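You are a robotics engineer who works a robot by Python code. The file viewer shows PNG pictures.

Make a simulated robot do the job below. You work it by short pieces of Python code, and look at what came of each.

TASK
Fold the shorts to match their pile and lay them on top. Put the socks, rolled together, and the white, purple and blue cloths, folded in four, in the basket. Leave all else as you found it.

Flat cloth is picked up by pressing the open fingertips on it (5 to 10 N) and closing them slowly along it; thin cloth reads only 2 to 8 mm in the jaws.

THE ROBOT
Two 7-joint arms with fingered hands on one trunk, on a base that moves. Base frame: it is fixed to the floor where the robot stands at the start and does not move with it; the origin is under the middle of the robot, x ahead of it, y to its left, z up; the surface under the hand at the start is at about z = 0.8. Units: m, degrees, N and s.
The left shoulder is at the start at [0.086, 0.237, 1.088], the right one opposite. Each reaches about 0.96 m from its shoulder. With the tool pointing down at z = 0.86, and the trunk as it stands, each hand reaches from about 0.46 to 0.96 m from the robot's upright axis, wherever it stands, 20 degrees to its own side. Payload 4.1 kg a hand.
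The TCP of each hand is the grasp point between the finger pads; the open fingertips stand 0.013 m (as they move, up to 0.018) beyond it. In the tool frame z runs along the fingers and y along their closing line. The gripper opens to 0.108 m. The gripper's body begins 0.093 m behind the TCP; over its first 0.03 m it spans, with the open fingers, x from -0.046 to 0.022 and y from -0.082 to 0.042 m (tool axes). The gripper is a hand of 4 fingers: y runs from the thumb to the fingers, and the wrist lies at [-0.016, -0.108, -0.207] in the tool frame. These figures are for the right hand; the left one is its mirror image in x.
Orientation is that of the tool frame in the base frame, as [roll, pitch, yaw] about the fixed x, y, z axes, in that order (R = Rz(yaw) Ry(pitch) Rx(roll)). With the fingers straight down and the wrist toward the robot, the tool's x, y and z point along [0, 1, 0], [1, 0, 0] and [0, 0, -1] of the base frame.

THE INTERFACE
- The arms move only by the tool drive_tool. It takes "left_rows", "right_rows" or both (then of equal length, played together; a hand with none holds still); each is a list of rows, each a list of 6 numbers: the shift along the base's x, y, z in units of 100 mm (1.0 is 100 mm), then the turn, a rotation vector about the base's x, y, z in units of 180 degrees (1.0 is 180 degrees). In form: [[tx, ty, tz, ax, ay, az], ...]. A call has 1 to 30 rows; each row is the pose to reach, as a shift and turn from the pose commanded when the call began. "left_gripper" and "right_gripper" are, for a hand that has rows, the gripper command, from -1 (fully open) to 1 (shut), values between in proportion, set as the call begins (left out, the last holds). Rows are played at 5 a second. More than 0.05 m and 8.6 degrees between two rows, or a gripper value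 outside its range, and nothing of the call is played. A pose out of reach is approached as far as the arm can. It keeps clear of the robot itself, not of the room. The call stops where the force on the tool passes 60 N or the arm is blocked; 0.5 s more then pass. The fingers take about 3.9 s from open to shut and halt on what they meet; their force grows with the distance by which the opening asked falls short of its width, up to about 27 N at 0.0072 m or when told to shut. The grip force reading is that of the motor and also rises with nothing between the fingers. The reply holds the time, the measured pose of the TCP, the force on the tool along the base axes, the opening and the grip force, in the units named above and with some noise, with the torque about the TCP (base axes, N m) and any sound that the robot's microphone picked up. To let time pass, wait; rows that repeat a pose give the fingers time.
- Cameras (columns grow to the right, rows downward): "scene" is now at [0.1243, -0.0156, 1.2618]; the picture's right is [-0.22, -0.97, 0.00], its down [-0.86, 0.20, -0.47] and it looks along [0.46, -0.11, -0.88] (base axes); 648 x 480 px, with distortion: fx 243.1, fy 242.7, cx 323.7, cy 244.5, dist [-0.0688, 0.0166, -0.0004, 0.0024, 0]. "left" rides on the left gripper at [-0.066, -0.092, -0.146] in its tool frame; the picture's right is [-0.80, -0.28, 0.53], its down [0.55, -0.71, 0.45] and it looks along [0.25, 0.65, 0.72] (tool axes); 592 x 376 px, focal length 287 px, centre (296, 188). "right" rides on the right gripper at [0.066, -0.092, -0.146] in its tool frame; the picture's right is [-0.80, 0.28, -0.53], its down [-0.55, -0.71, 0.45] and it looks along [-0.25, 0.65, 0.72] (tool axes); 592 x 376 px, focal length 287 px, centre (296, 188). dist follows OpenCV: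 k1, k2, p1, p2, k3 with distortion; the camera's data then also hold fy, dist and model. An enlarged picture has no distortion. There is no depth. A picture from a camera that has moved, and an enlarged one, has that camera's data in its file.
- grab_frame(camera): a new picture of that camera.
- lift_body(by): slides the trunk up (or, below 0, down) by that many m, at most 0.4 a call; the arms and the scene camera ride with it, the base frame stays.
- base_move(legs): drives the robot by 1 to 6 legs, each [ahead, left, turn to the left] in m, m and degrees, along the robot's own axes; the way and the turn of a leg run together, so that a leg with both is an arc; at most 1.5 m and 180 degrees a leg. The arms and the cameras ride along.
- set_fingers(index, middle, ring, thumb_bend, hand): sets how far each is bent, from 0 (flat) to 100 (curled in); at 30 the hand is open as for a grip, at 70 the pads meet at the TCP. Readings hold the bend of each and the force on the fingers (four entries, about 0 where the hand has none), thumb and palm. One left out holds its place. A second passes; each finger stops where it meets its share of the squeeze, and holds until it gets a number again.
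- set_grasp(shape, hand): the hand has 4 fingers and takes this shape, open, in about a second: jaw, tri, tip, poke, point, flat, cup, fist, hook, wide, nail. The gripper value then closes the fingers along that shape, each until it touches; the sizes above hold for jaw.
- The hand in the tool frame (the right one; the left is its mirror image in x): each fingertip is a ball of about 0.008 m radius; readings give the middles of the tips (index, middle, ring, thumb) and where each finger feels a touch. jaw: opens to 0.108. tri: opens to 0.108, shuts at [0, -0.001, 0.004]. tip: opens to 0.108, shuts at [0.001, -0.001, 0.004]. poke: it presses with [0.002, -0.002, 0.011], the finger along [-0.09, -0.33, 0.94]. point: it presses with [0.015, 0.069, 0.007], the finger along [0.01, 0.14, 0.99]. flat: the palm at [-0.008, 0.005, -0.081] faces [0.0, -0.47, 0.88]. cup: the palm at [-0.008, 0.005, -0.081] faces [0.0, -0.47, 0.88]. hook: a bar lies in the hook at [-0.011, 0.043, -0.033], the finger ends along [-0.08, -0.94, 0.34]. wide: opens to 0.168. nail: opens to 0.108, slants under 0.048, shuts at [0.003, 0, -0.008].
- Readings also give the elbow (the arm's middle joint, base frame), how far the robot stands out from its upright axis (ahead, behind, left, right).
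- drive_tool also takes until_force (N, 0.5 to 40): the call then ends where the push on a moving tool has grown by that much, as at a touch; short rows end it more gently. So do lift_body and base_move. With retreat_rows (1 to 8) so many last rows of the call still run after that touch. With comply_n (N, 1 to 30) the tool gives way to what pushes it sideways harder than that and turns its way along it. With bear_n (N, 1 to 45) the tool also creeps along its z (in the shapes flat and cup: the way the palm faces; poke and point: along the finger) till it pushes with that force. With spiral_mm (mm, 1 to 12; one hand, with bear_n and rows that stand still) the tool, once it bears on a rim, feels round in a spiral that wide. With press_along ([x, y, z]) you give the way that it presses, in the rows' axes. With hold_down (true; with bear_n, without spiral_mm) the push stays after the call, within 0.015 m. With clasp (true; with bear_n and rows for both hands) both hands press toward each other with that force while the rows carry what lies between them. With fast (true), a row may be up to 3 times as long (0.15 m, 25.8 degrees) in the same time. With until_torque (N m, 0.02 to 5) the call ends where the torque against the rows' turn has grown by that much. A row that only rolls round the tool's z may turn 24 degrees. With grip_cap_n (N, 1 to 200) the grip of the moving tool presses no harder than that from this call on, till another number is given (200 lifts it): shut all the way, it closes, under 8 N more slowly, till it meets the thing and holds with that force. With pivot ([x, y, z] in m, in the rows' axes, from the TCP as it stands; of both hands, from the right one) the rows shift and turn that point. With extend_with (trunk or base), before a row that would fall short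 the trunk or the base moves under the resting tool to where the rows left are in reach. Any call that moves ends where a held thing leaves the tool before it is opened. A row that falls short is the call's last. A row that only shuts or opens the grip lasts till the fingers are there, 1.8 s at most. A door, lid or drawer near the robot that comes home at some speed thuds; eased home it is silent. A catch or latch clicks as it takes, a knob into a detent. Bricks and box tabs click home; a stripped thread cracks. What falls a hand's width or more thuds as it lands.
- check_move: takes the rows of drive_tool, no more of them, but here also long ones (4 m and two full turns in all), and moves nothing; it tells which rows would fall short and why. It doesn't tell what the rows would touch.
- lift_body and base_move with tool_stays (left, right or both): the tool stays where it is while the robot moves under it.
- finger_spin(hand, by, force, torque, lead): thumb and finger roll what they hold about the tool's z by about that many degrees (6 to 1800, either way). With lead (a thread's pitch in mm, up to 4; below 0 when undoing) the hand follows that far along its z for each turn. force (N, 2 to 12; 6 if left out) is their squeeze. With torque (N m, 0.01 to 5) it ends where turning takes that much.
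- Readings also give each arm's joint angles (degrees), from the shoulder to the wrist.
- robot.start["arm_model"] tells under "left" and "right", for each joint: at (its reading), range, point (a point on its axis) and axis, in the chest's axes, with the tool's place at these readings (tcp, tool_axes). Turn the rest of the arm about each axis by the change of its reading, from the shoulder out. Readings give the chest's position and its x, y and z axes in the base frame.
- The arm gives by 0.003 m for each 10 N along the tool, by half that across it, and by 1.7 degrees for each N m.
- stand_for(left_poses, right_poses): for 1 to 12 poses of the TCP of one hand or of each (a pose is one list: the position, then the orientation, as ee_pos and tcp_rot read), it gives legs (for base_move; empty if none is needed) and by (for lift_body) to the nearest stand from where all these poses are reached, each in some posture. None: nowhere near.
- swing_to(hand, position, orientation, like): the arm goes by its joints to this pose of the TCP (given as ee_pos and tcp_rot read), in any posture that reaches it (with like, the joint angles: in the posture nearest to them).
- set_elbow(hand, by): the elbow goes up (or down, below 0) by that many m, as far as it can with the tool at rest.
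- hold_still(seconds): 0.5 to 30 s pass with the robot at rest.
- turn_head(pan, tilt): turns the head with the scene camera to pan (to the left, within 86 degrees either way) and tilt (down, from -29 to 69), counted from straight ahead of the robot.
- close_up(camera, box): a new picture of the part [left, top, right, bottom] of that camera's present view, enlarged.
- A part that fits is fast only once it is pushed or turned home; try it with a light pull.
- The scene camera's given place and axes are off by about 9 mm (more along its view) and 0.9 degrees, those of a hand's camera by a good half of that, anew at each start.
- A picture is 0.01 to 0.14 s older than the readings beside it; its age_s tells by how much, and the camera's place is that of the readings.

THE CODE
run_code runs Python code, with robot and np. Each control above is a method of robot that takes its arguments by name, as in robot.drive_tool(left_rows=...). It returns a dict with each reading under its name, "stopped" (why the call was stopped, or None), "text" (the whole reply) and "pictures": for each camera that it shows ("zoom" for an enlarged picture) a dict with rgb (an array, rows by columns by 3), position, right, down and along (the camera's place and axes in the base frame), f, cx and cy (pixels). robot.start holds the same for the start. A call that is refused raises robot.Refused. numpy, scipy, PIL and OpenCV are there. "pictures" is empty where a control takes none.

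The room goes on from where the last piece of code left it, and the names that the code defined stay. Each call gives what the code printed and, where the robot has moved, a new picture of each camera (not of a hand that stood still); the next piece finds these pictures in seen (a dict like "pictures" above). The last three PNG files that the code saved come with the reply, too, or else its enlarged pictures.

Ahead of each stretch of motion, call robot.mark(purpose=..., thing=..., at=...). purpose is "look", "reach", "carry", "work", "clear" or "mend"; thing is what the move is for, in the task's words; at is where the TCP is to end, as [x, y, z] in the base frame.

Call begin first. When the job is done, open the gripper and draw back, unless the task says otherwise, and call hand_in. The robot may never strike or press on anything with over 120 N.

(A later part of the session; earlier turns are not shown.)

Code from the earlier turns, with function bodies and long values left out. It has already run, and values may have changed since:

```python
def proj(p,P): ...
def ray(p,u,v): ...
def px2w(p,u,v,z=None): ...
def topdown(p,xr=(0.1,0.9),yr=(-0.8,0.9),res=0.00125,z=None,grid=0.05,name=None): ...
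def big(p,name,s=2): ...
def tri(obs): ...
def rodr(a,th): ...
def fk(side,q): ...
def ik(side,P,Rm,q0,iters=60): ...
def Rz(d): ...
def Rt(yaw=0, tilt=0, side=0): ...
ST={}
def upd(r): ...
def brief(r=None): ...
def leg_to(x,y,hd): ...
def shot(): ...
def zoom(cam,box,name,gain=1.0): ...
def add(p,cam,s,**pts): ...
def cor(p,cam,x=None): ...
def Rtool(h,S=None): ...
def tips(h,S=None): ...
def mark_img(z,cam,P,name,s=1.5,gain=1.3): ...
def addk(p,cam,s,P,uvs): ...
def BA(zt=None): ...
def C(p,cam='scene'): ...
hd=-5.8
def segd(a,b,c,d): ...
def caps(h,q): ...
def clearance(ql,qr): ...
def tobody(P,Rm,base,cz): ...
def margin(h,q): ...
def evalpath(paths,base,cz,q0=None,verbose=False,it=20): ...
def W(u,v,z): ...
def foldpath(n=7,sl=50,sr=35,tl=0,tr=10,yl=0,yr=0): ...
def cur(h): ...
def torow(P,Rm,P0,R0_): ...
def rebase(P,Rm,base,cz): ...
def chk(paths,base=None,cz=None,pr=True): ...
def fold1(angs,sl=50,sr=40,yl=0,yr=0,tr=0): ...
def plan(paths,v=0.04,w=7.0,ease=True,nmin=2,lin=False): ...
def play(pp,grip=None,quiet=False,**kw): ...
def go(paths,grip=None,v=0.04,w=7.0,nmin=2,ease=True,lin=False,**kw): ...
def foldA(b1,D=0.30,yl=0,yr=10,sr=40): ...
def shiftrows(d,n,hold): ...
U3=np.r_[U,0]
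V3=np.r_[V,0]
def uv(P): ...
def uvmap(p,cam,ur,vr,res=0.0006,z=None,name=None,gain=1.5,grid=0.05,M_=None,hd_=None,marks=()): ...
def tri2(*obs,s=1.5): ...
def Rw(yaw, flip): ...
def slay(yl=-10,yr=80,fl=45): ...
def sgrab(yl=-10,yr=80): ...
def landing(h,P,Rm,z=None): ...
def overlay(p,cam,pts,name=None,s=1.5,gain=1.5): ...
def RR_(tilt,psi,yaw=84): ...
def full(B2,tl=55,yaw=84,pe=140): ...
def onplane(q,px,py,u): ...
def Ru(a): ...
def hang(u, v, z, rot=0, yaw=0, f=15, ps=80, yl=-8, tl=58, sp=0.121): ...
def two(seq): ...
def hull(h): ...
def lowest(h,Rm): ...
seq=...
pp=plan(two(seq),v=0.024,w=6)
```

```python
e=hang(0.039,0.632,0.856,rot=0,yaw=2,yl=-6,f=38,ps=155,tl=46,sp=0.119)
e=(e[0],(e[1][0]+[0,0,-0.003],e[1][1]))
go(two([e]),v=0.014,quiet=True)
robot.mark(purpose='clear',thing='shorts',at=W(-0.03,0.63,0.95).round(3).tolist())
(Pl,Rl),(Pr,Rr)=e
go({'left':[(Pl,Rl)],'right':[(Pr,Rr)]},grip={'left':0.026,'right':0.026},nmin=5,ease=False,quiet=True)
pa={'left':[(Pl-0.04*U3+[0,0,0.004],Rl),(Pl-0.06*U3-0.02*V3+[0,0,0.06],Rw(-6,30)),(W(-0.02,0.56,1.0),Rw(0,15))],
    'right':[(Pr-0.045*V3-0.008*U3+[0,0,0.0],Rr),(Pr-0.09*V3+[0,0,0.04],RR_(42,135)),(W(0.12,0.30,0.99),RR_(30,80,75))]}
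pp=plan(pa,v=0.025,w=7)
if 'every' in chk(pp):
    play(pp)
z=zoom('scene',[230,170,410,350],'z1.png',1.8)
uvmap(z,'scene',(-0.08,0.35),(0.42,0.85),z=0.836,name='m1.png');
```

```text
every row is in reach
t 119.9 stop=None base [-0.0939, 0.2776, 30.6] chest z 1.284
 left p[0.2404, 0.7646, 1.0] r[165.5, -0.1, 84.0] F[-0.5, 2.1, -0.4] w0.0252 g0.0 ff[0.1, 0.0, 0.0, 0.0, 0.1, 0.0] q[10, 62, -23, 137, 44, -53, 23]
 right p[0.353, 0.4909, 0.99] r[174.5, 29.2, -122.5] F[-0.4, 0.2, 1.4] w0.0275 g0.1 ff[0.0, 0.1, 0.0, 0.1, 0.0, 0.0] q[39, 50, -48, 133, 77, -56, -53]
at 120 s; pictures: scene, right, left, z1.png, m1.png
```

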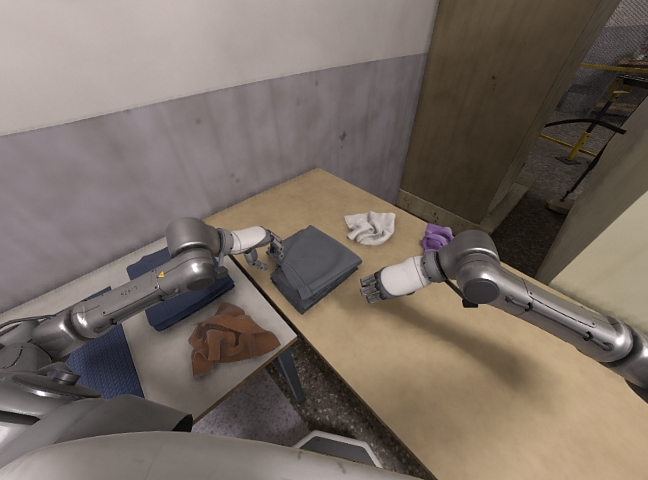

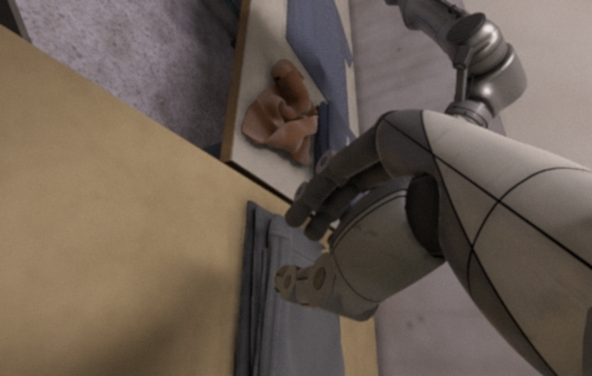

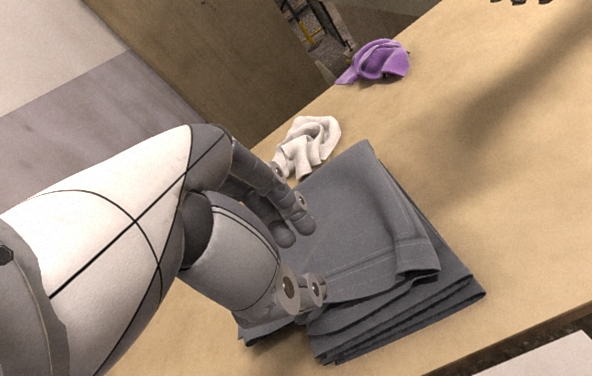

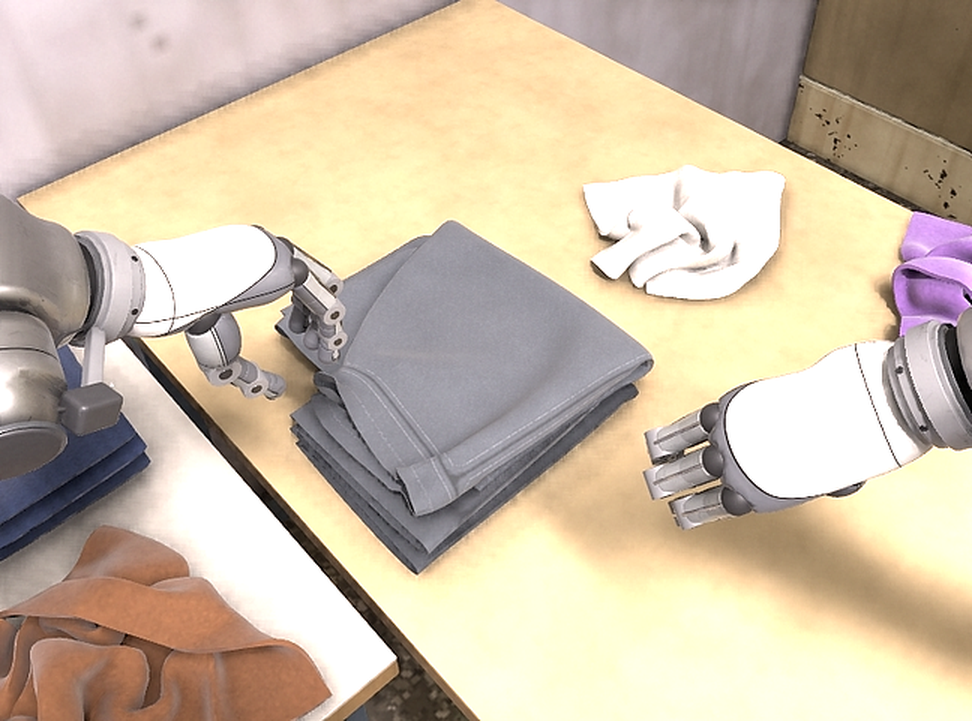

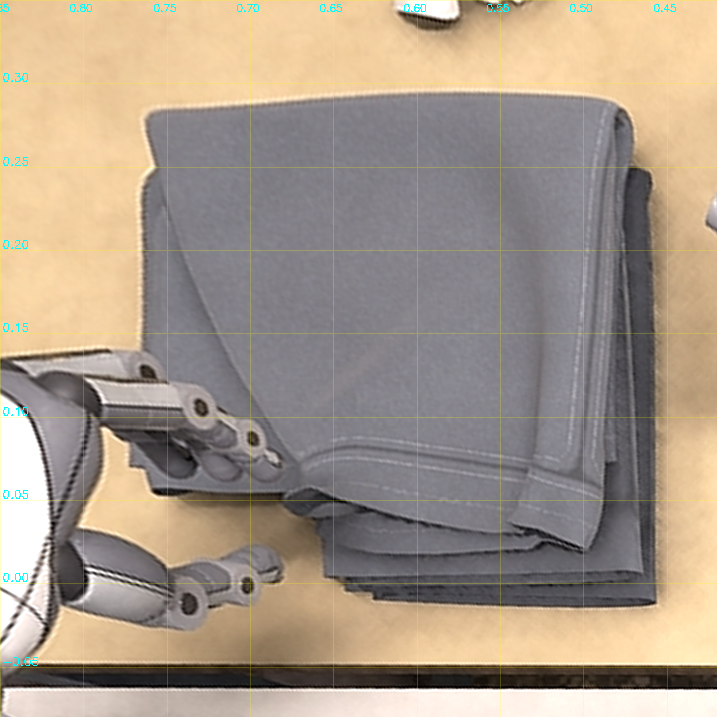

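```python
zs=zoom('scene',[268,245,345,315],'z1.png',2.0)
zl=zoom('left',[280,190,500,376],'z2.png',1.8)
zr=zoom('right',[200,180,400,376],'z3.png',2.6)
```

```text
at 120 s; pictures: z1.png, z2.png, z3.png
```

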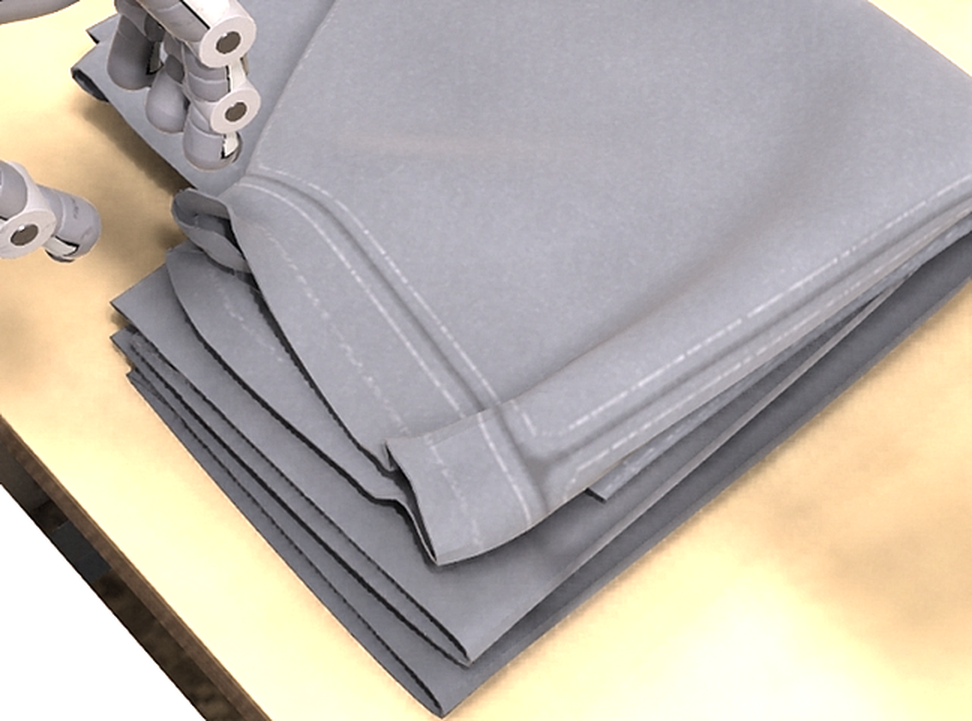

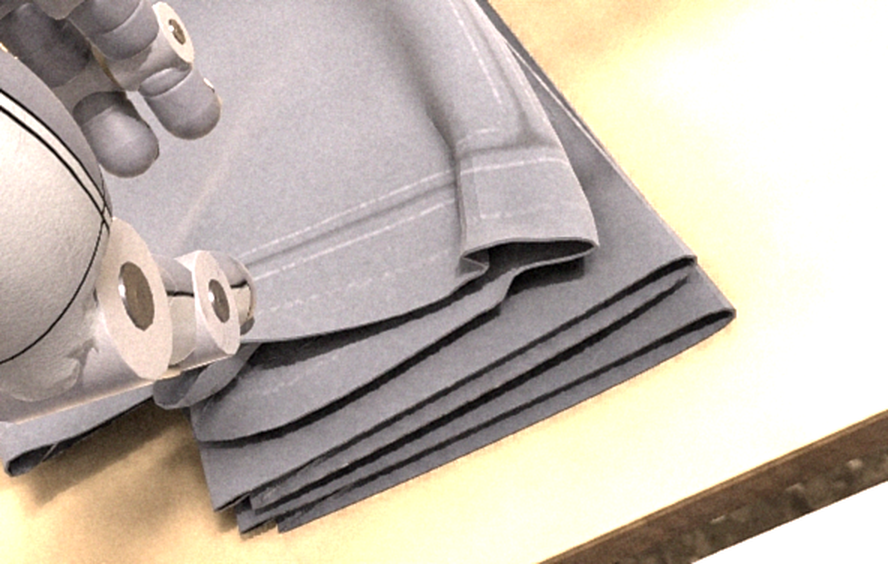

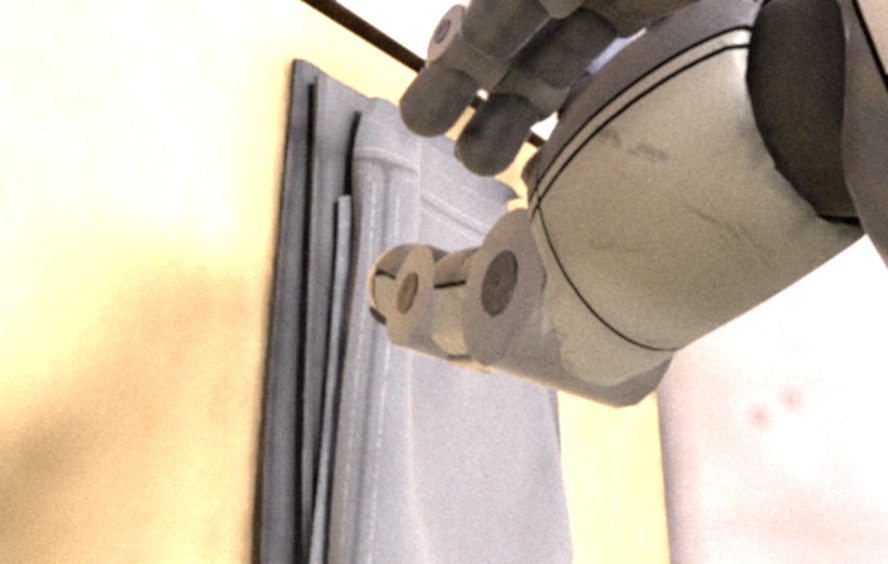

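```python
zw6=zoom('scene',[335,200,405,255],None); zp6=zoom('scene',[405,215,475,270],None)
robot.mark(purpose='reach',thing='socks',at=[0.543,-0.29,0.82])
brief(robot.base_move(legs=[leg_to(-0.2,-0.36,-6)]))
upd(robot.turn_head(pan=0,tilt=55))
p7=shot(); big(p7,'s.png')
```

```text
t 124.0 stop=None base [-0.203, -0.359, -7.8] chest z 1.284
 left p[0.3564, -0.1816, 1.0007] r[165.5, -0.1, 46.0] F[0.2, 0.7, -2.7] w0.0252 g0.1 ff[0.0, 0.0, 0.0, 0.0, 0.0, 0.1] q[10, 62, -23, 137, 44, -53, 23]
 right p[0.277, -0.4661, 0.9904] r[174.4, 29.3, -160.4] F[-0.2, -0.5, 1.3] w0.0275 g0.0 ff[0.1, 0.1, 0.0, 0.1, 0.0, 0.1] q[39, 50, -48, 133, 77, -56, -54]
at 125 s; pictures: scene, right, left, s.png
```

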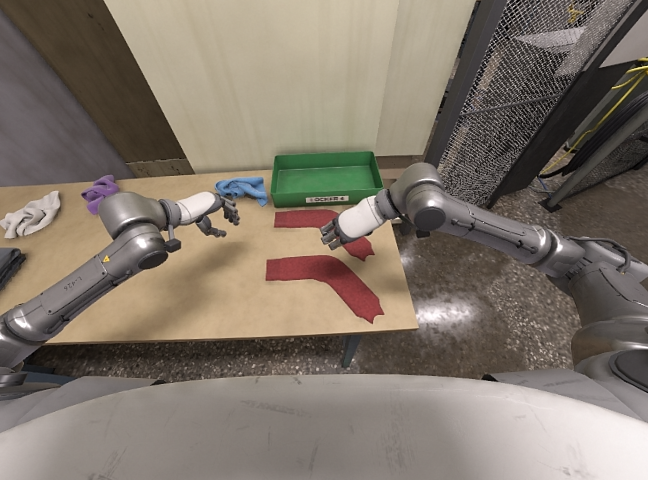

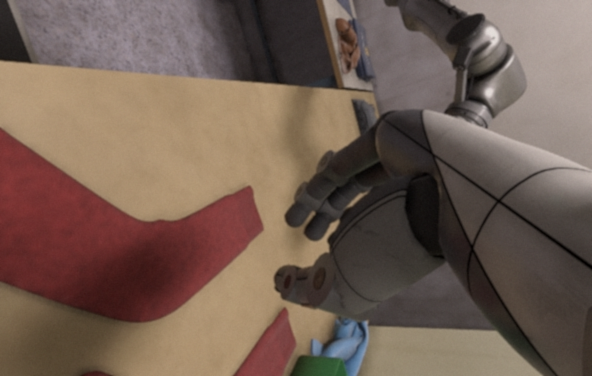

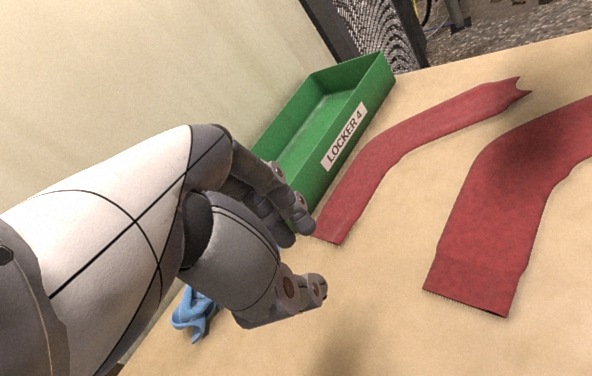

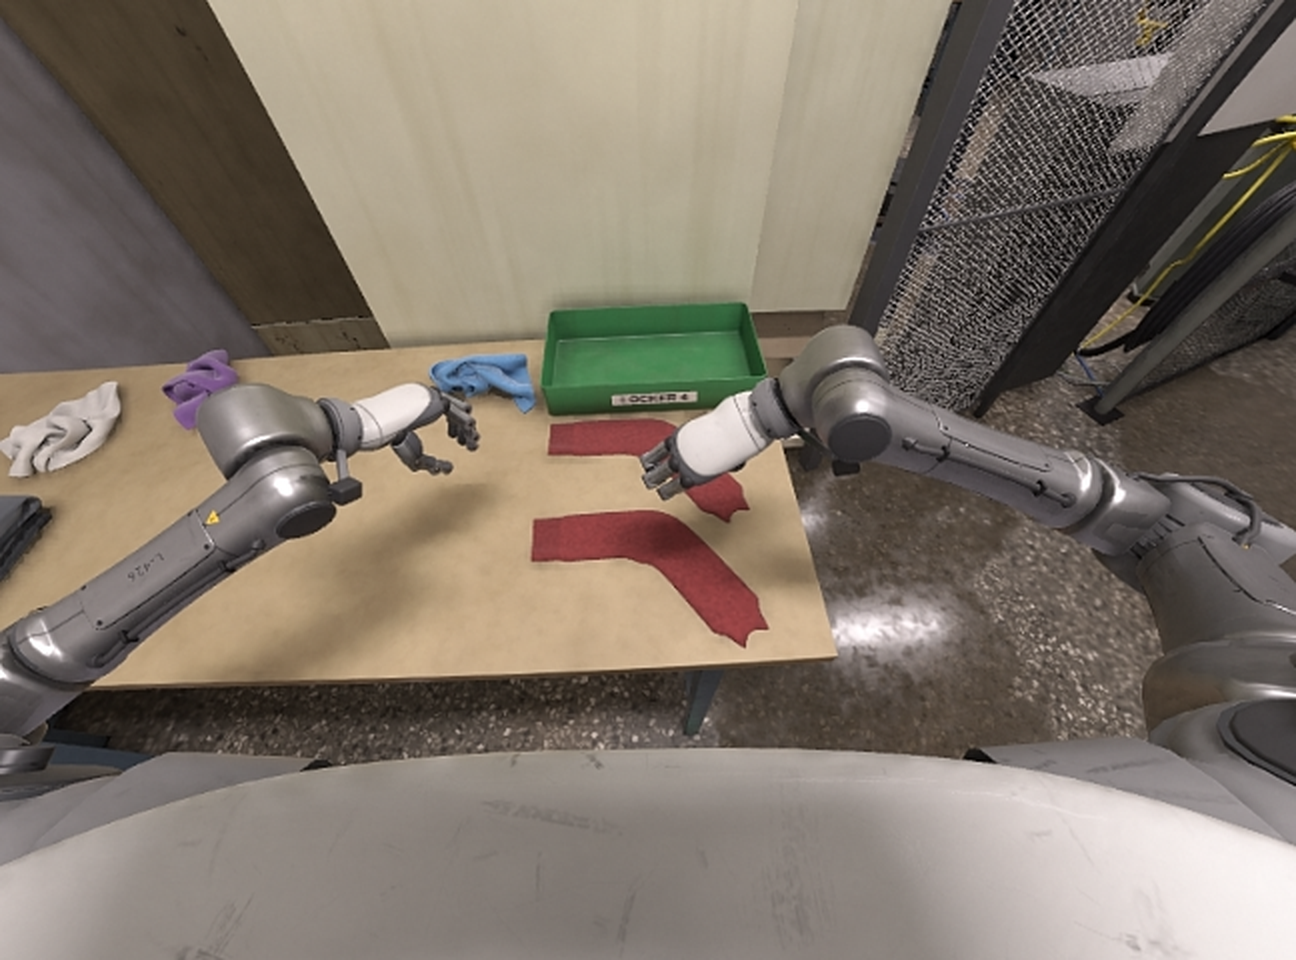

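```python
pl7=seen['left']
zk=zoom('scene',[250,140,420,340],None)
uvmap(zk,'scene',(-0.08,0.72),(-0.95,-0.35),res=0.0008,name='m1.png',gain=1.1)
zb=zoom('scene',[260,140,395,220],'z1.png',1.3)
zl=zoom('left',[230,30,592,340],'z2.png',1.2)
zbl7=zoom('scene',[205,165,280,215],None)
```

```text
at 125 s; pictures: m1.png, z1.png, z2.png
```

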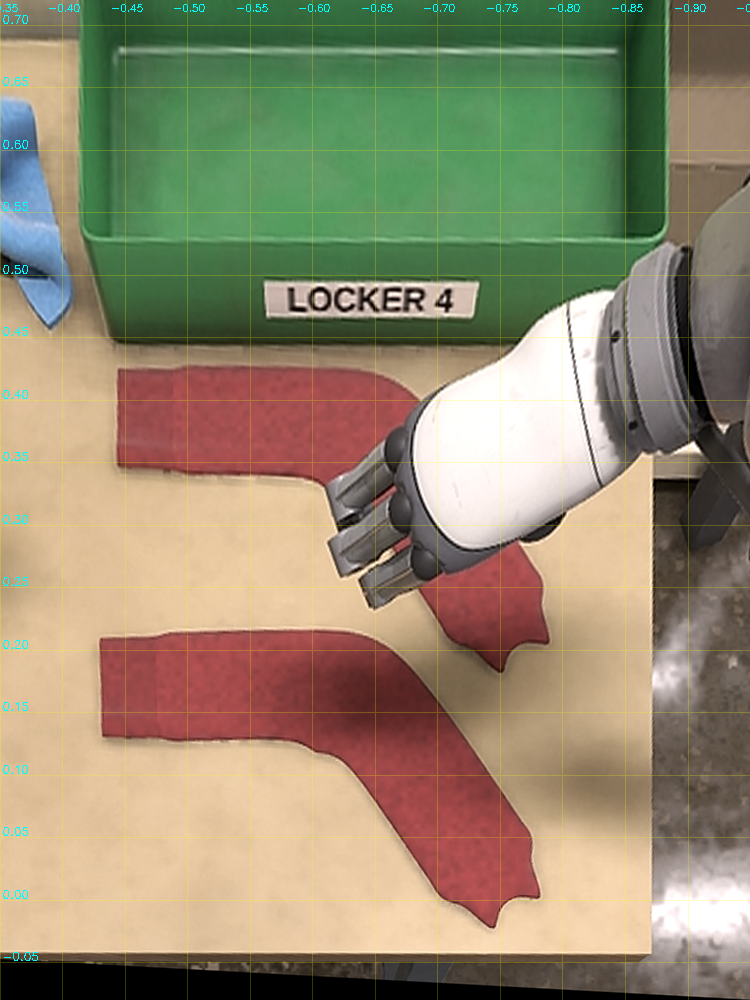

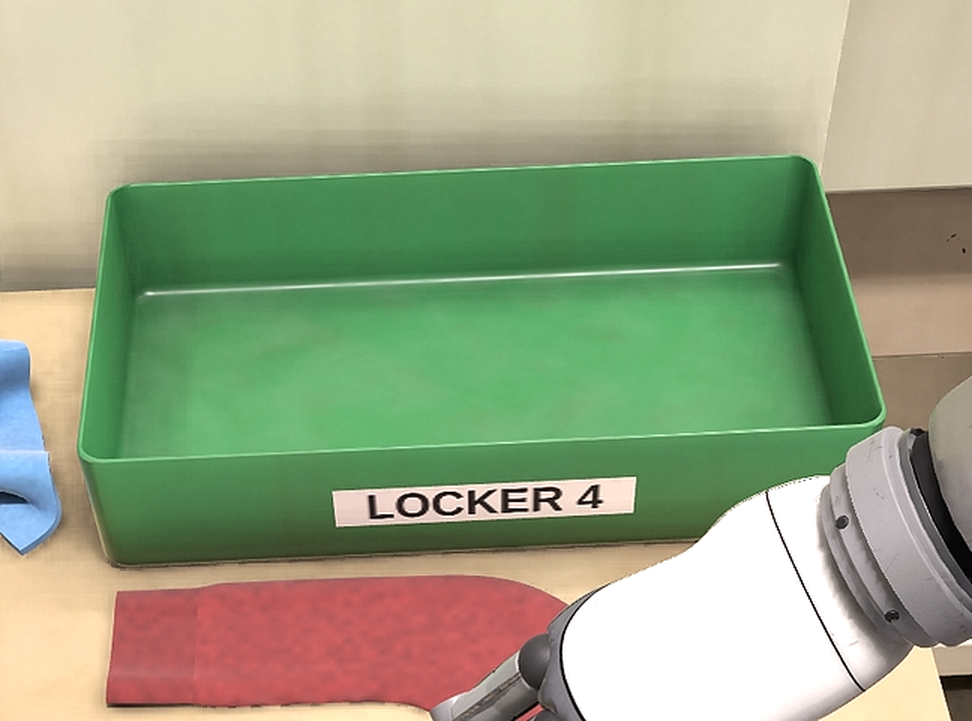

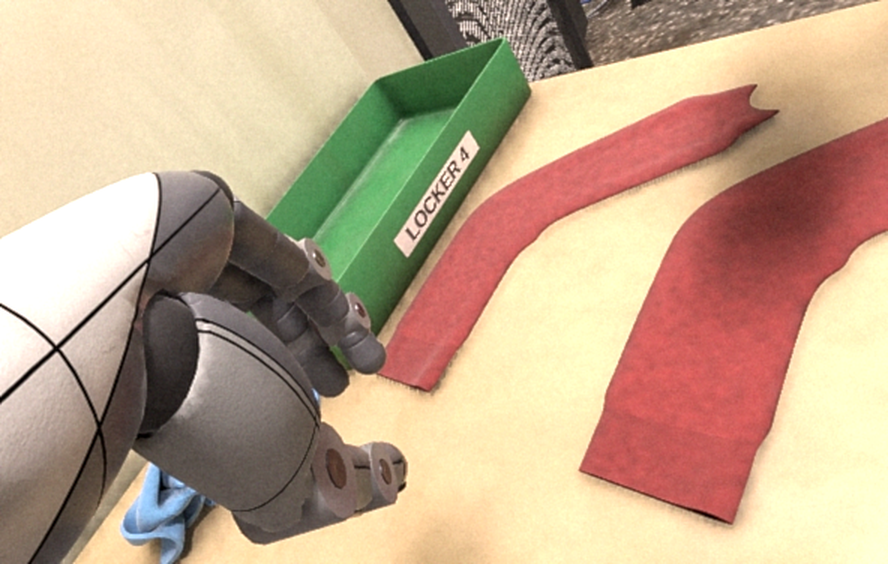

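```python
fd=np.array([0.81,0.585]); fd/=np.linalg.norm(fd); fn=np.array([fd[1],-fd[0]])  # fd: from toe toward heel; fn: to the right/far side
toe1=np.array([0.205,-0.765]); g=toe1+0.036*fd-0.005*fn
GL=W(0.378,-0.445-0.022,0.875); GR=W(g[0],g[1],0.875); RL=Rt(hd-90,3); RR=Rt(hd+35.8,0)
robot.mark(purpose='reach',thing='socks',at=W(0.378,-0.467,0.817).round(3).tolist())
pa={'left':[(W(0.32,-0.43,0.94),Rt(hd-70,6)),(GL,RL)],'right':[(W(0.21,-0.72,0.94),RR_(10,20,50)),(GR,RR)]}
pp=plan(pa,v=0.04,w=7.5)
ext={'left':[(GL-[0,0,0.06],RL),(W(0.3,-0.465,0.9),RL),(W(0.163,-0.465,0.82),RL)],'right':[(GR-[0,0,0.06],RR),(W(g[0]-0.08,g[1],0.9),RR),(W(g[0]-0.205,g[1],0.82),RR)]}
t=chk({h:pa[h]+ext[h] for h in pa})
if 'every' in t:
    play(pp,grip={'left':0.036,'right':0.038})
    T=np.vstack([landing('left',GL,RL,0.808),landing('right',GR,RR,0.808)])
    a=overlay(robot.grab_frame(camera='left')['pictures']['left'],'left',T,'o1.png',2,1.2); b=overlay(robot.grab_frame(camera='right')['pictures']['right'],'right',T,'o2.png',2,1.8)
```

```text
every row is in reach
t 129.1 stop=None base [-0.203, -0.359, -7.8] chest z 1.284
 left p[0.5324, -0.2965, 0.8745] r[177.0, 0.0, -5.5] F[0.4, 1.1, 0.1] w0.0354 g0.0 ff[0.0, 0.0, 0.0, 0.0, 0.0, 0.1] q[54, 34, -46, 65, 95, -70, -63]
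 right p[0.3585, -0.5534, 0.8748] r[-179.9, -0.2, 120.2] F[1.1, 1.2, 2.3] w0.0381 g0.0 ff[0.1, 0.0, 0.1, 0.0, 0.1, 0.0] q[27, 36, -44, 116, 32, -69, 23]
at 129 s; pictures: scene, right, left, o1.png, o2.png
```

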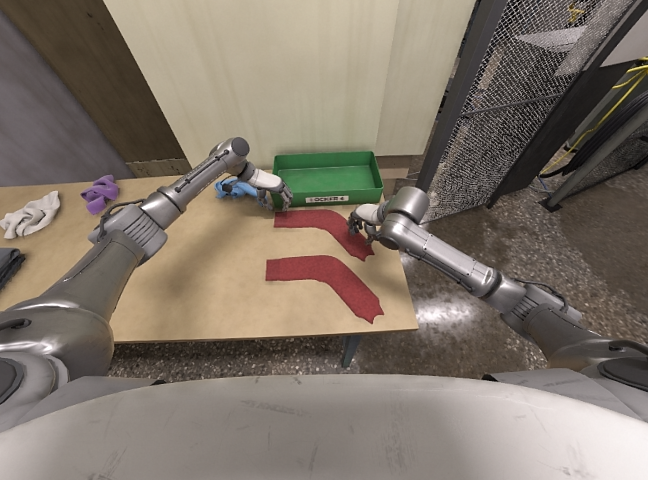

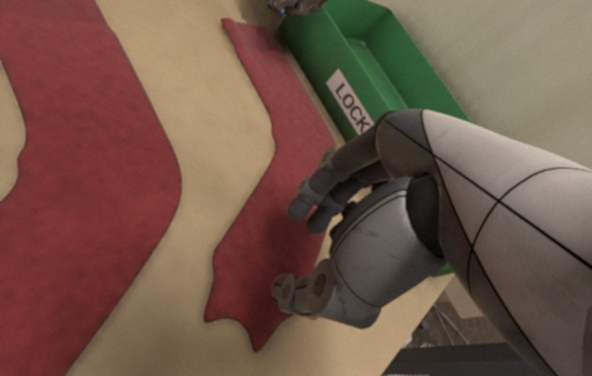

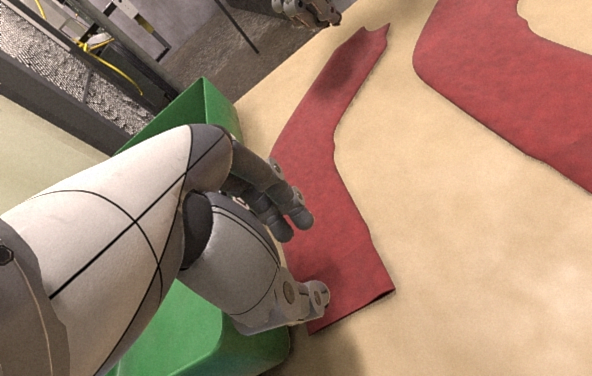

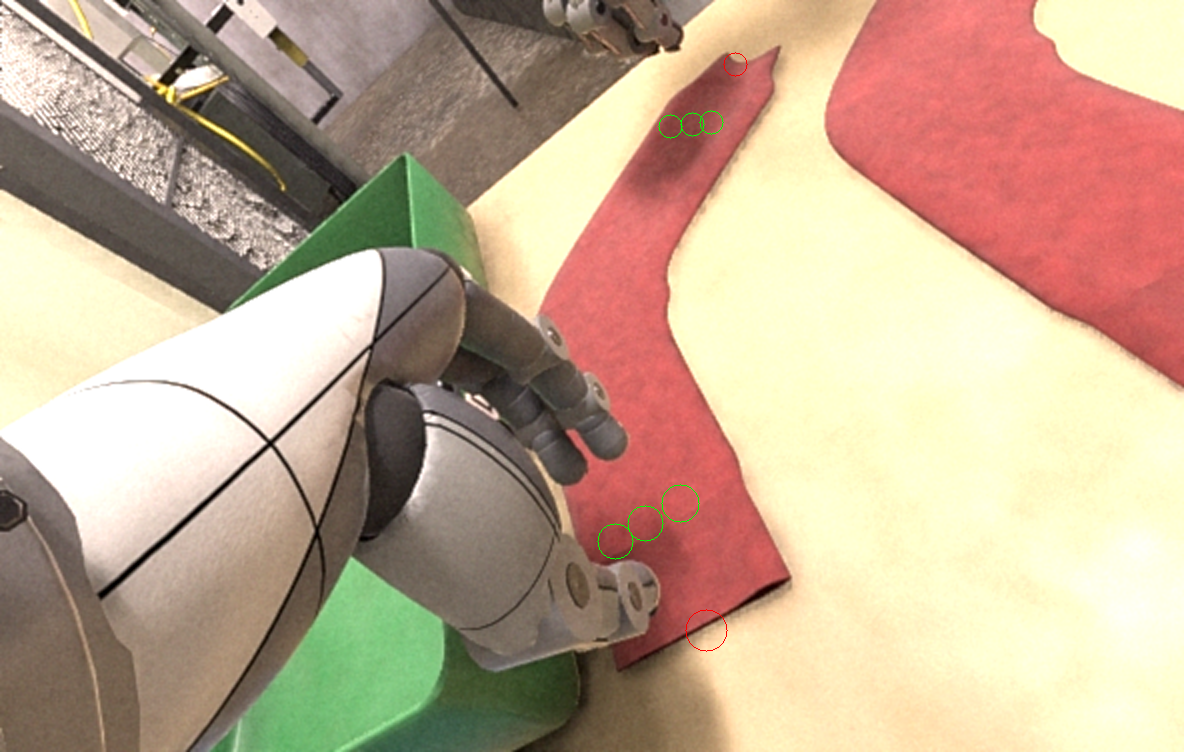

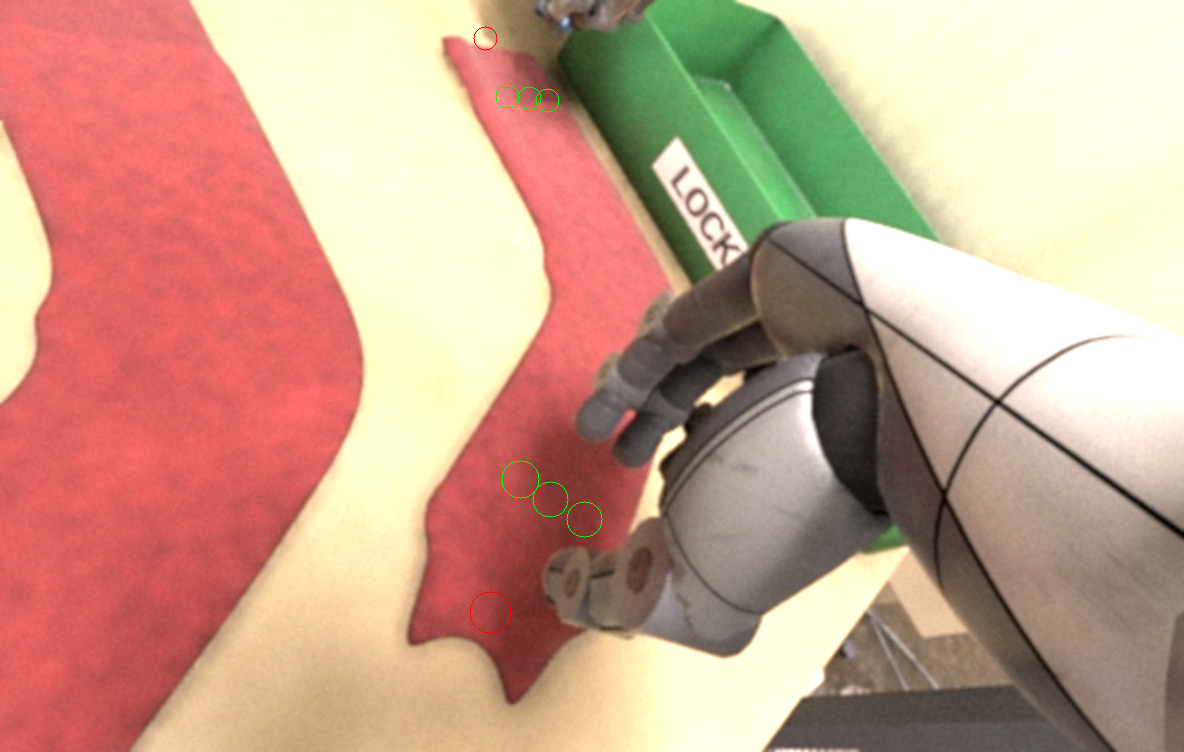

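```python
def press(hands,n=8,f=7):
    r=upd(robot.drive_tool(bear_n=f,**{h+'_rows':[[0]*6]*n for h in hands}))
    for h in hands: print(' press',h,ST[h+'_contact_force'],np.round(tips(h)[:,2],4))
    return r
def pinch(shifts,f=7,n=7,hold=4,**kw):
    a={}
    for h,d in shifts.items():
        y=Rtool(h)[:,1]*[1,1,0]; y/=np.linalg.norm(y)
        a[h+'_rows']=shiftrows(d*y,n,hold); a[h+'_gripper']=1
    r=robot.drive_tool(bear_n=f,**a,**kw); brief(r); return r
GL2=GL.copy();GL2[2]=0.824;GR2=GR.copy();GR2[2]=0.824
go({'left':[(GL2,RL)],'right':[(GR2,RR)]},v=0.02,quiet=True)
press(['left','right'])
pinch({'left':0.013,'right':0.014})
Pl0=cur('left')[0]; Pr0=cur('right')[0]
robot.mark(purpose='carry',thing='socks',at=(Pl0-0.215*U3).round(3).tolist())
go({'left':[(Pl0+[0,0,0.03]-0.008*U3,RL),(Pl0+[0,0,0.07]-0.06*U3,RL)],'right':[(Pr0+[0,0,0.03]-0.008*U3,RR),(Pr0+[0,0,0.07]-0.058*U3,RR)]},v=0.022)
zoom('scene',[230,170,420,340],'z1.png',1.2);
```

```text
press left [0.5, 2.2, 6.2] [0.8119 0.8121 0.8157 0.8104]
 press right [0.6, -0.4, 2.0] [0.8121 0.813  0.8158 0.8134]
t 135.4 stop=None base [-0.203, -0.359, -7.8] chest z 1.284
 left p[0.5301, -0.3108, 0.8151] r[177.1, -0.1, -6.1] F[0.0, 2.6, 5.9] w0.0000 g27.1 ff[0.0, 0.1, 0.0, 0.1, 1.3, 0.0] q[53, 28, -46, 54, 93, -68, -71]
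 right p[0.3705, -0.5467, 0.8145] r[180.0, 0.4, 119.8] F[-0.2, 0.4, 6.0] w0.0000 g26.9 ff[0.1, 0.1, 0.1, 0.0, 0.0, 0.1] q[25, 32, -46, 106, 28, -62, 20]
t 137.3 stop=None base [-0.203, -0.359, -7.8] chest z 1.284
 left p[0.4704, -0.3044, 0.8824] r[177.0, 0.0, -6.0] F[0.1, 0.9, -0.7] w0.0000 g27.1 ff[0.0, 0.0, 0.0, 0.0, 0.0, 0.1] q[47, 40, -45, 85, 90, -68, -51]
 right p[0.3132, -0.541, 0.8826] r[179.8, -0.2, 120.2] F[1.7, 0.2, 0.4] w0.0000 g3.6 ff[0.1, 0.0, 0.0, 0.0, 0.0, 0.0] q[22, 37, -44, 124, 28, -73, 26]
at 137 s; pictures: scene, right, left, z1.png
```

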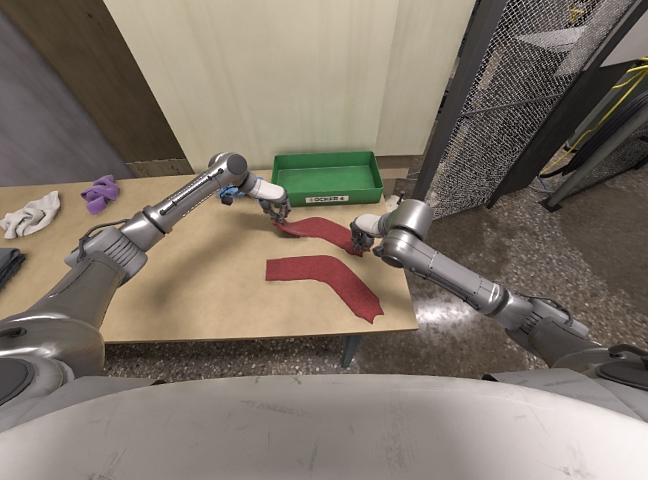

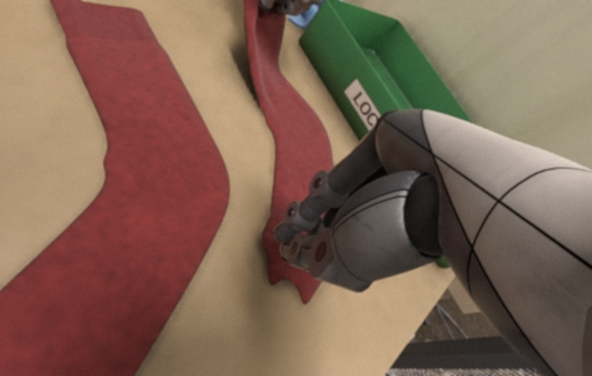

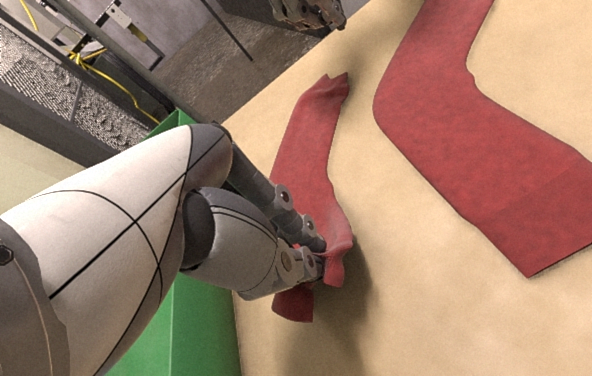

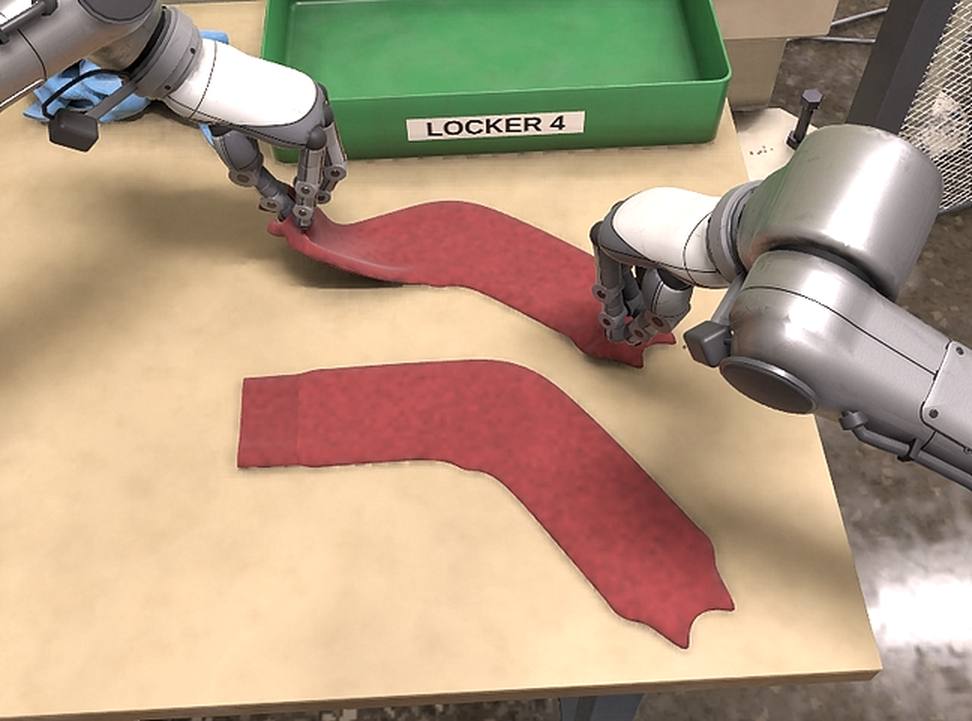

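```python
uvmap(seen['left'],'left',(0.05,0.42),(-0.87,-0.5),res=0.0006,name='m1.png',gain=1.1,z=0.807)
uvmap(seen['right'],'right',(0.05,0.42),(-0.87,-0.5),res=0.0006,name='m2.png',gain=1.8,z=0.807)
zoom('left',[270,55,380,140],'z1.png',1.3);
```

```text
at 137 s; pictures: m1.png, m2.png, z1.png
```

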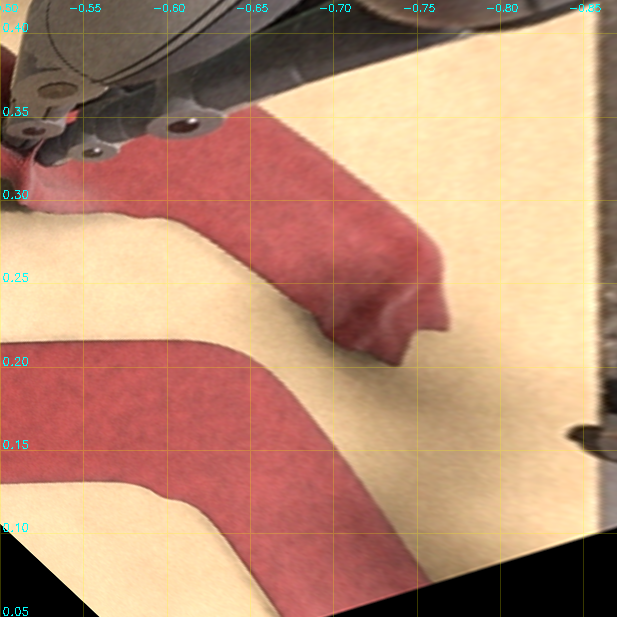

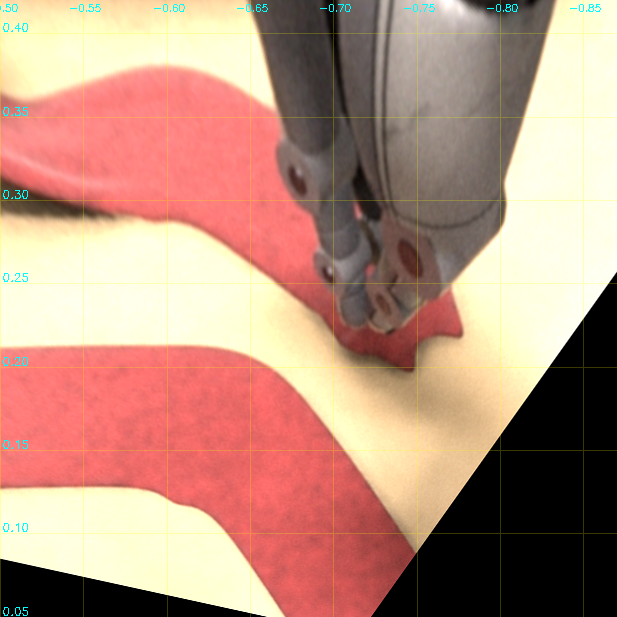

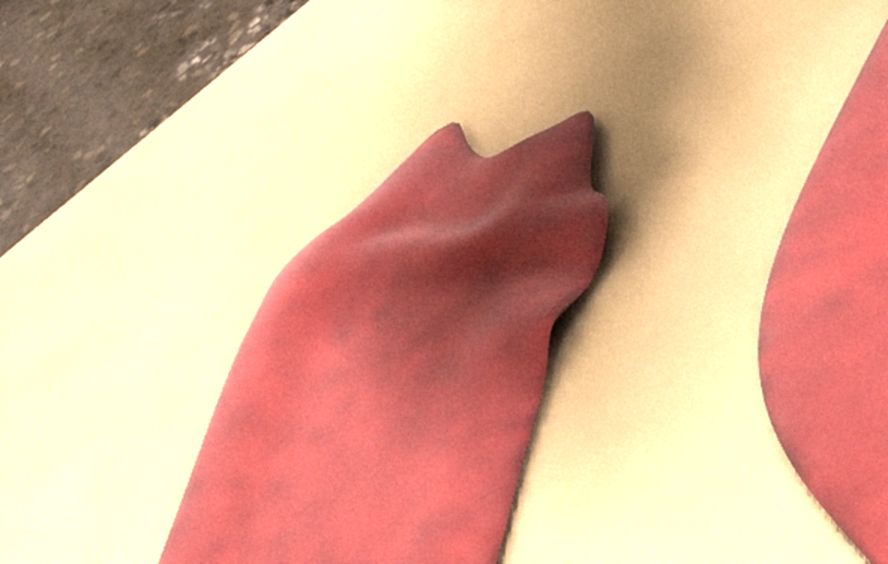

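```python
fd2=np.array([0.65,0.76]); fd2/=np.linalg.norm(fd2); g=np.array([0.221,-0.752])+0.043*fd2-0.004*np.array([fd2[1],-fd2[0]])
RR=Rt(hd+48,0)
robot.mark(purpose='mend',thing='socks',at=W(g[0],g[1],0.815).round(3).tolist())
go({'right':[(W(g[0]-0.005,g[1],0.85),RR),(W(g[0],g[1],0.82),RR)]},grip={'right':0.05},v=0.012,nmin=10,quiet=True)
def press(hands,f=8,n=6):
    for k in range(3):
        r=upd(robot.drive_tool(bear_n=f,**{h+'_rows':[[0]*6]*(n if k==0 else 3) for h in hands}))
        if all(ST[h+'_contact_force'][2]>f-2.5 for h in hands): break
    for h in hands: print(' press',k,h,ST[h+'_contact_force'],np.round(tips(h)[:,2],4))
press(['right'])
pinch({'right':0.015},f=8,n=9,hold=4)
Pr1=cur('right')[0]
robot.mark(purpose='carry',thing='socks',at=(Pl0-0.215*U3).round(3).tolist())
go({'right':[(Pr1+[0,0,0.03]-0.008*U3,RR),(W(0.19,-0.72,0.885),Rt(hd+38))]},v=0.018)
zoom('scene',[230,170,420,340],'z1.png',1.2);
```

```text
press 0 right [-0.1, 1.7, 6.9] [0.81   0.8103 0.8135 0.8106]
t 144.8 stop=None base [-0.203, -0.359, -7.8] chest z 1.284
 left p[0.4698, -0.3045, 0.8828] r[177.0, 0.0, -6.1] F[0.3, 1.3, -0.2] w0.0000 g27.0 ff[0.1, 0.0, 0.0, 0.0, 0.1, 0.0] q[47, 40, -45, 85, 90, -68, -51]
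 right p[0.3861, -0.522, 0.8146] r[-179.9, 0.1, 132.0] F[-2.3, -1.2, 6.9] w0.0000 g26.6 ff[0.0, 0.0, 0.0, 0.0, 0.1, 0.0] q[30, 32, -49, 102, 39, -59, 8]
t 147.0 stop=None base [-0.203, -0.359, -7.8] chest z 1.284
 left p[0.47, -0.3048, 0.8826] r[177.0, 0.1, -6.1] F[0.0, 0.8, -0.8] w0.0000 g27.2 ff[0.1, 0.0, 0.0, 0.1, 0.0, 0.1] q[47, 40, -45, 85, 90, -68, -51]
 right p[0.3187, -0.5299, 0.8821] r[180.0, -0.3, 122.3] F[1.4, 0.7, 0.6] w0.0000 g26.8 ff[0.0, 0.1, 0.0, 0.0, 0.0, 0.0] q[24, 36, -45, 122, 29, -73, 25]
at 147 s; pictures: scene, right, z1.png
```

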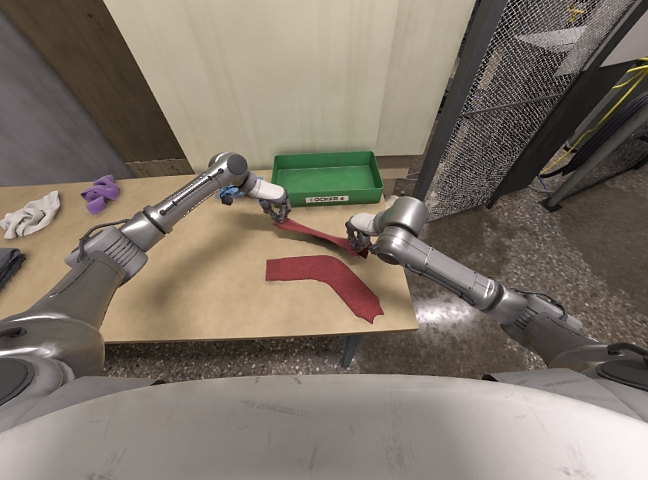

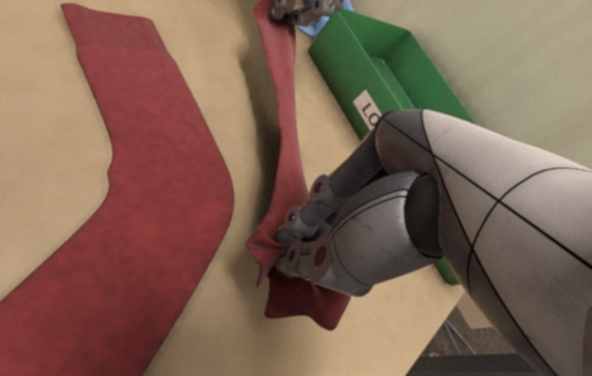

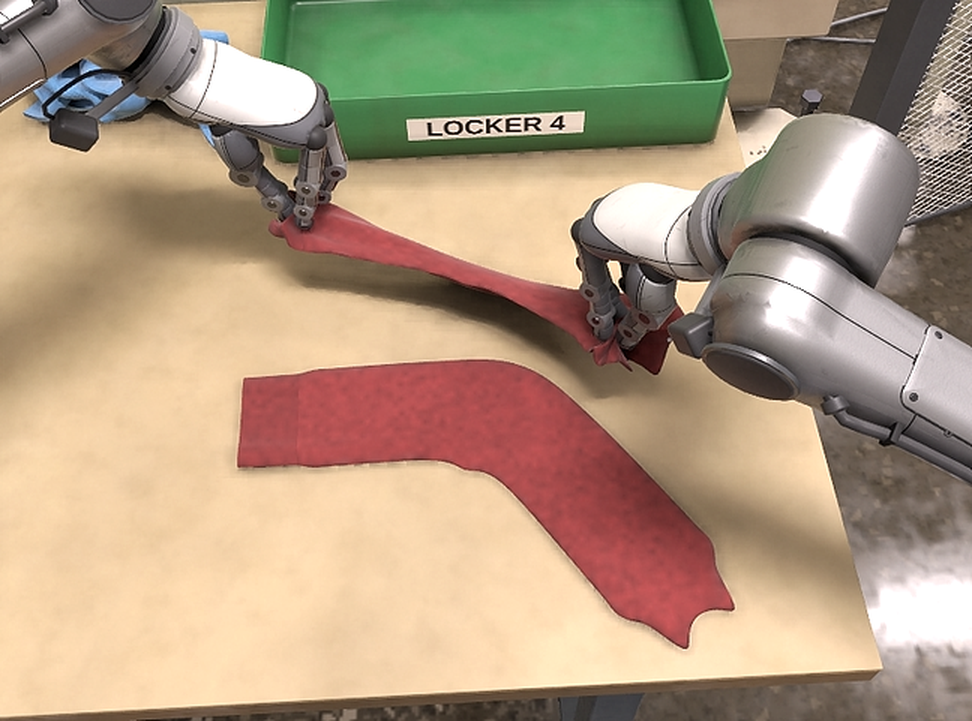

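```python
RR=Rt(hd+36)
fl=np.array([0.163,-0.48]); fr=np.array([0.056,-0.724])
pa={'left':[(W(fl[0]+d,fl[1]-0.15*d,z),RL) for d,z in((0.10,0.912),(0.05,0.875),(0.012,0.838))],
    'right':[(W(fr[0]+d,fr[1]-0.15*d,z),RR) for d,z in((0.095,0.912),(0.048,0.875),(0.012,0.838))]}
pp=plan(pa,v=0.02)
if 'every' in chk(pp):
    play(pp)
    z=zoom('scene',[230,190,420,350],'z1.png',1.2)
    uvmap(z,'scene',(-0.06,0.3),(-0.87,-0.38),res=0.0006,name='m1.png',gain=1.1,z=0.807)
```

```text
every row is in reach
t 150.0 stop=None base [-0.203, -0.359, -7.8] chest z 1.283
 left p[0.3282, -0.2915, 0.8382] r[176.9, 0.1, -5.6] F[0.1, 1.0, -0.3] w0.0000 g27.0 ff[0.0, 0.0, 0.0, 0.1, 0.0, 0.0] q[31, 48, -48, 112, 77, -59, -37]
 right p[0.1976, -0.523, 0.8381] r[179.8, 0.3, 120.3] F[0.3, 0.7, 2.1] w0.0000 g27.0 ff[0.1, 0.0, 0.0, 0.0, 0.0, 0.0] q[7, 37, -51, 134, 11, -72, 28]
at 150 s; pictures: scene, right, left, z1.png, m1.png
```

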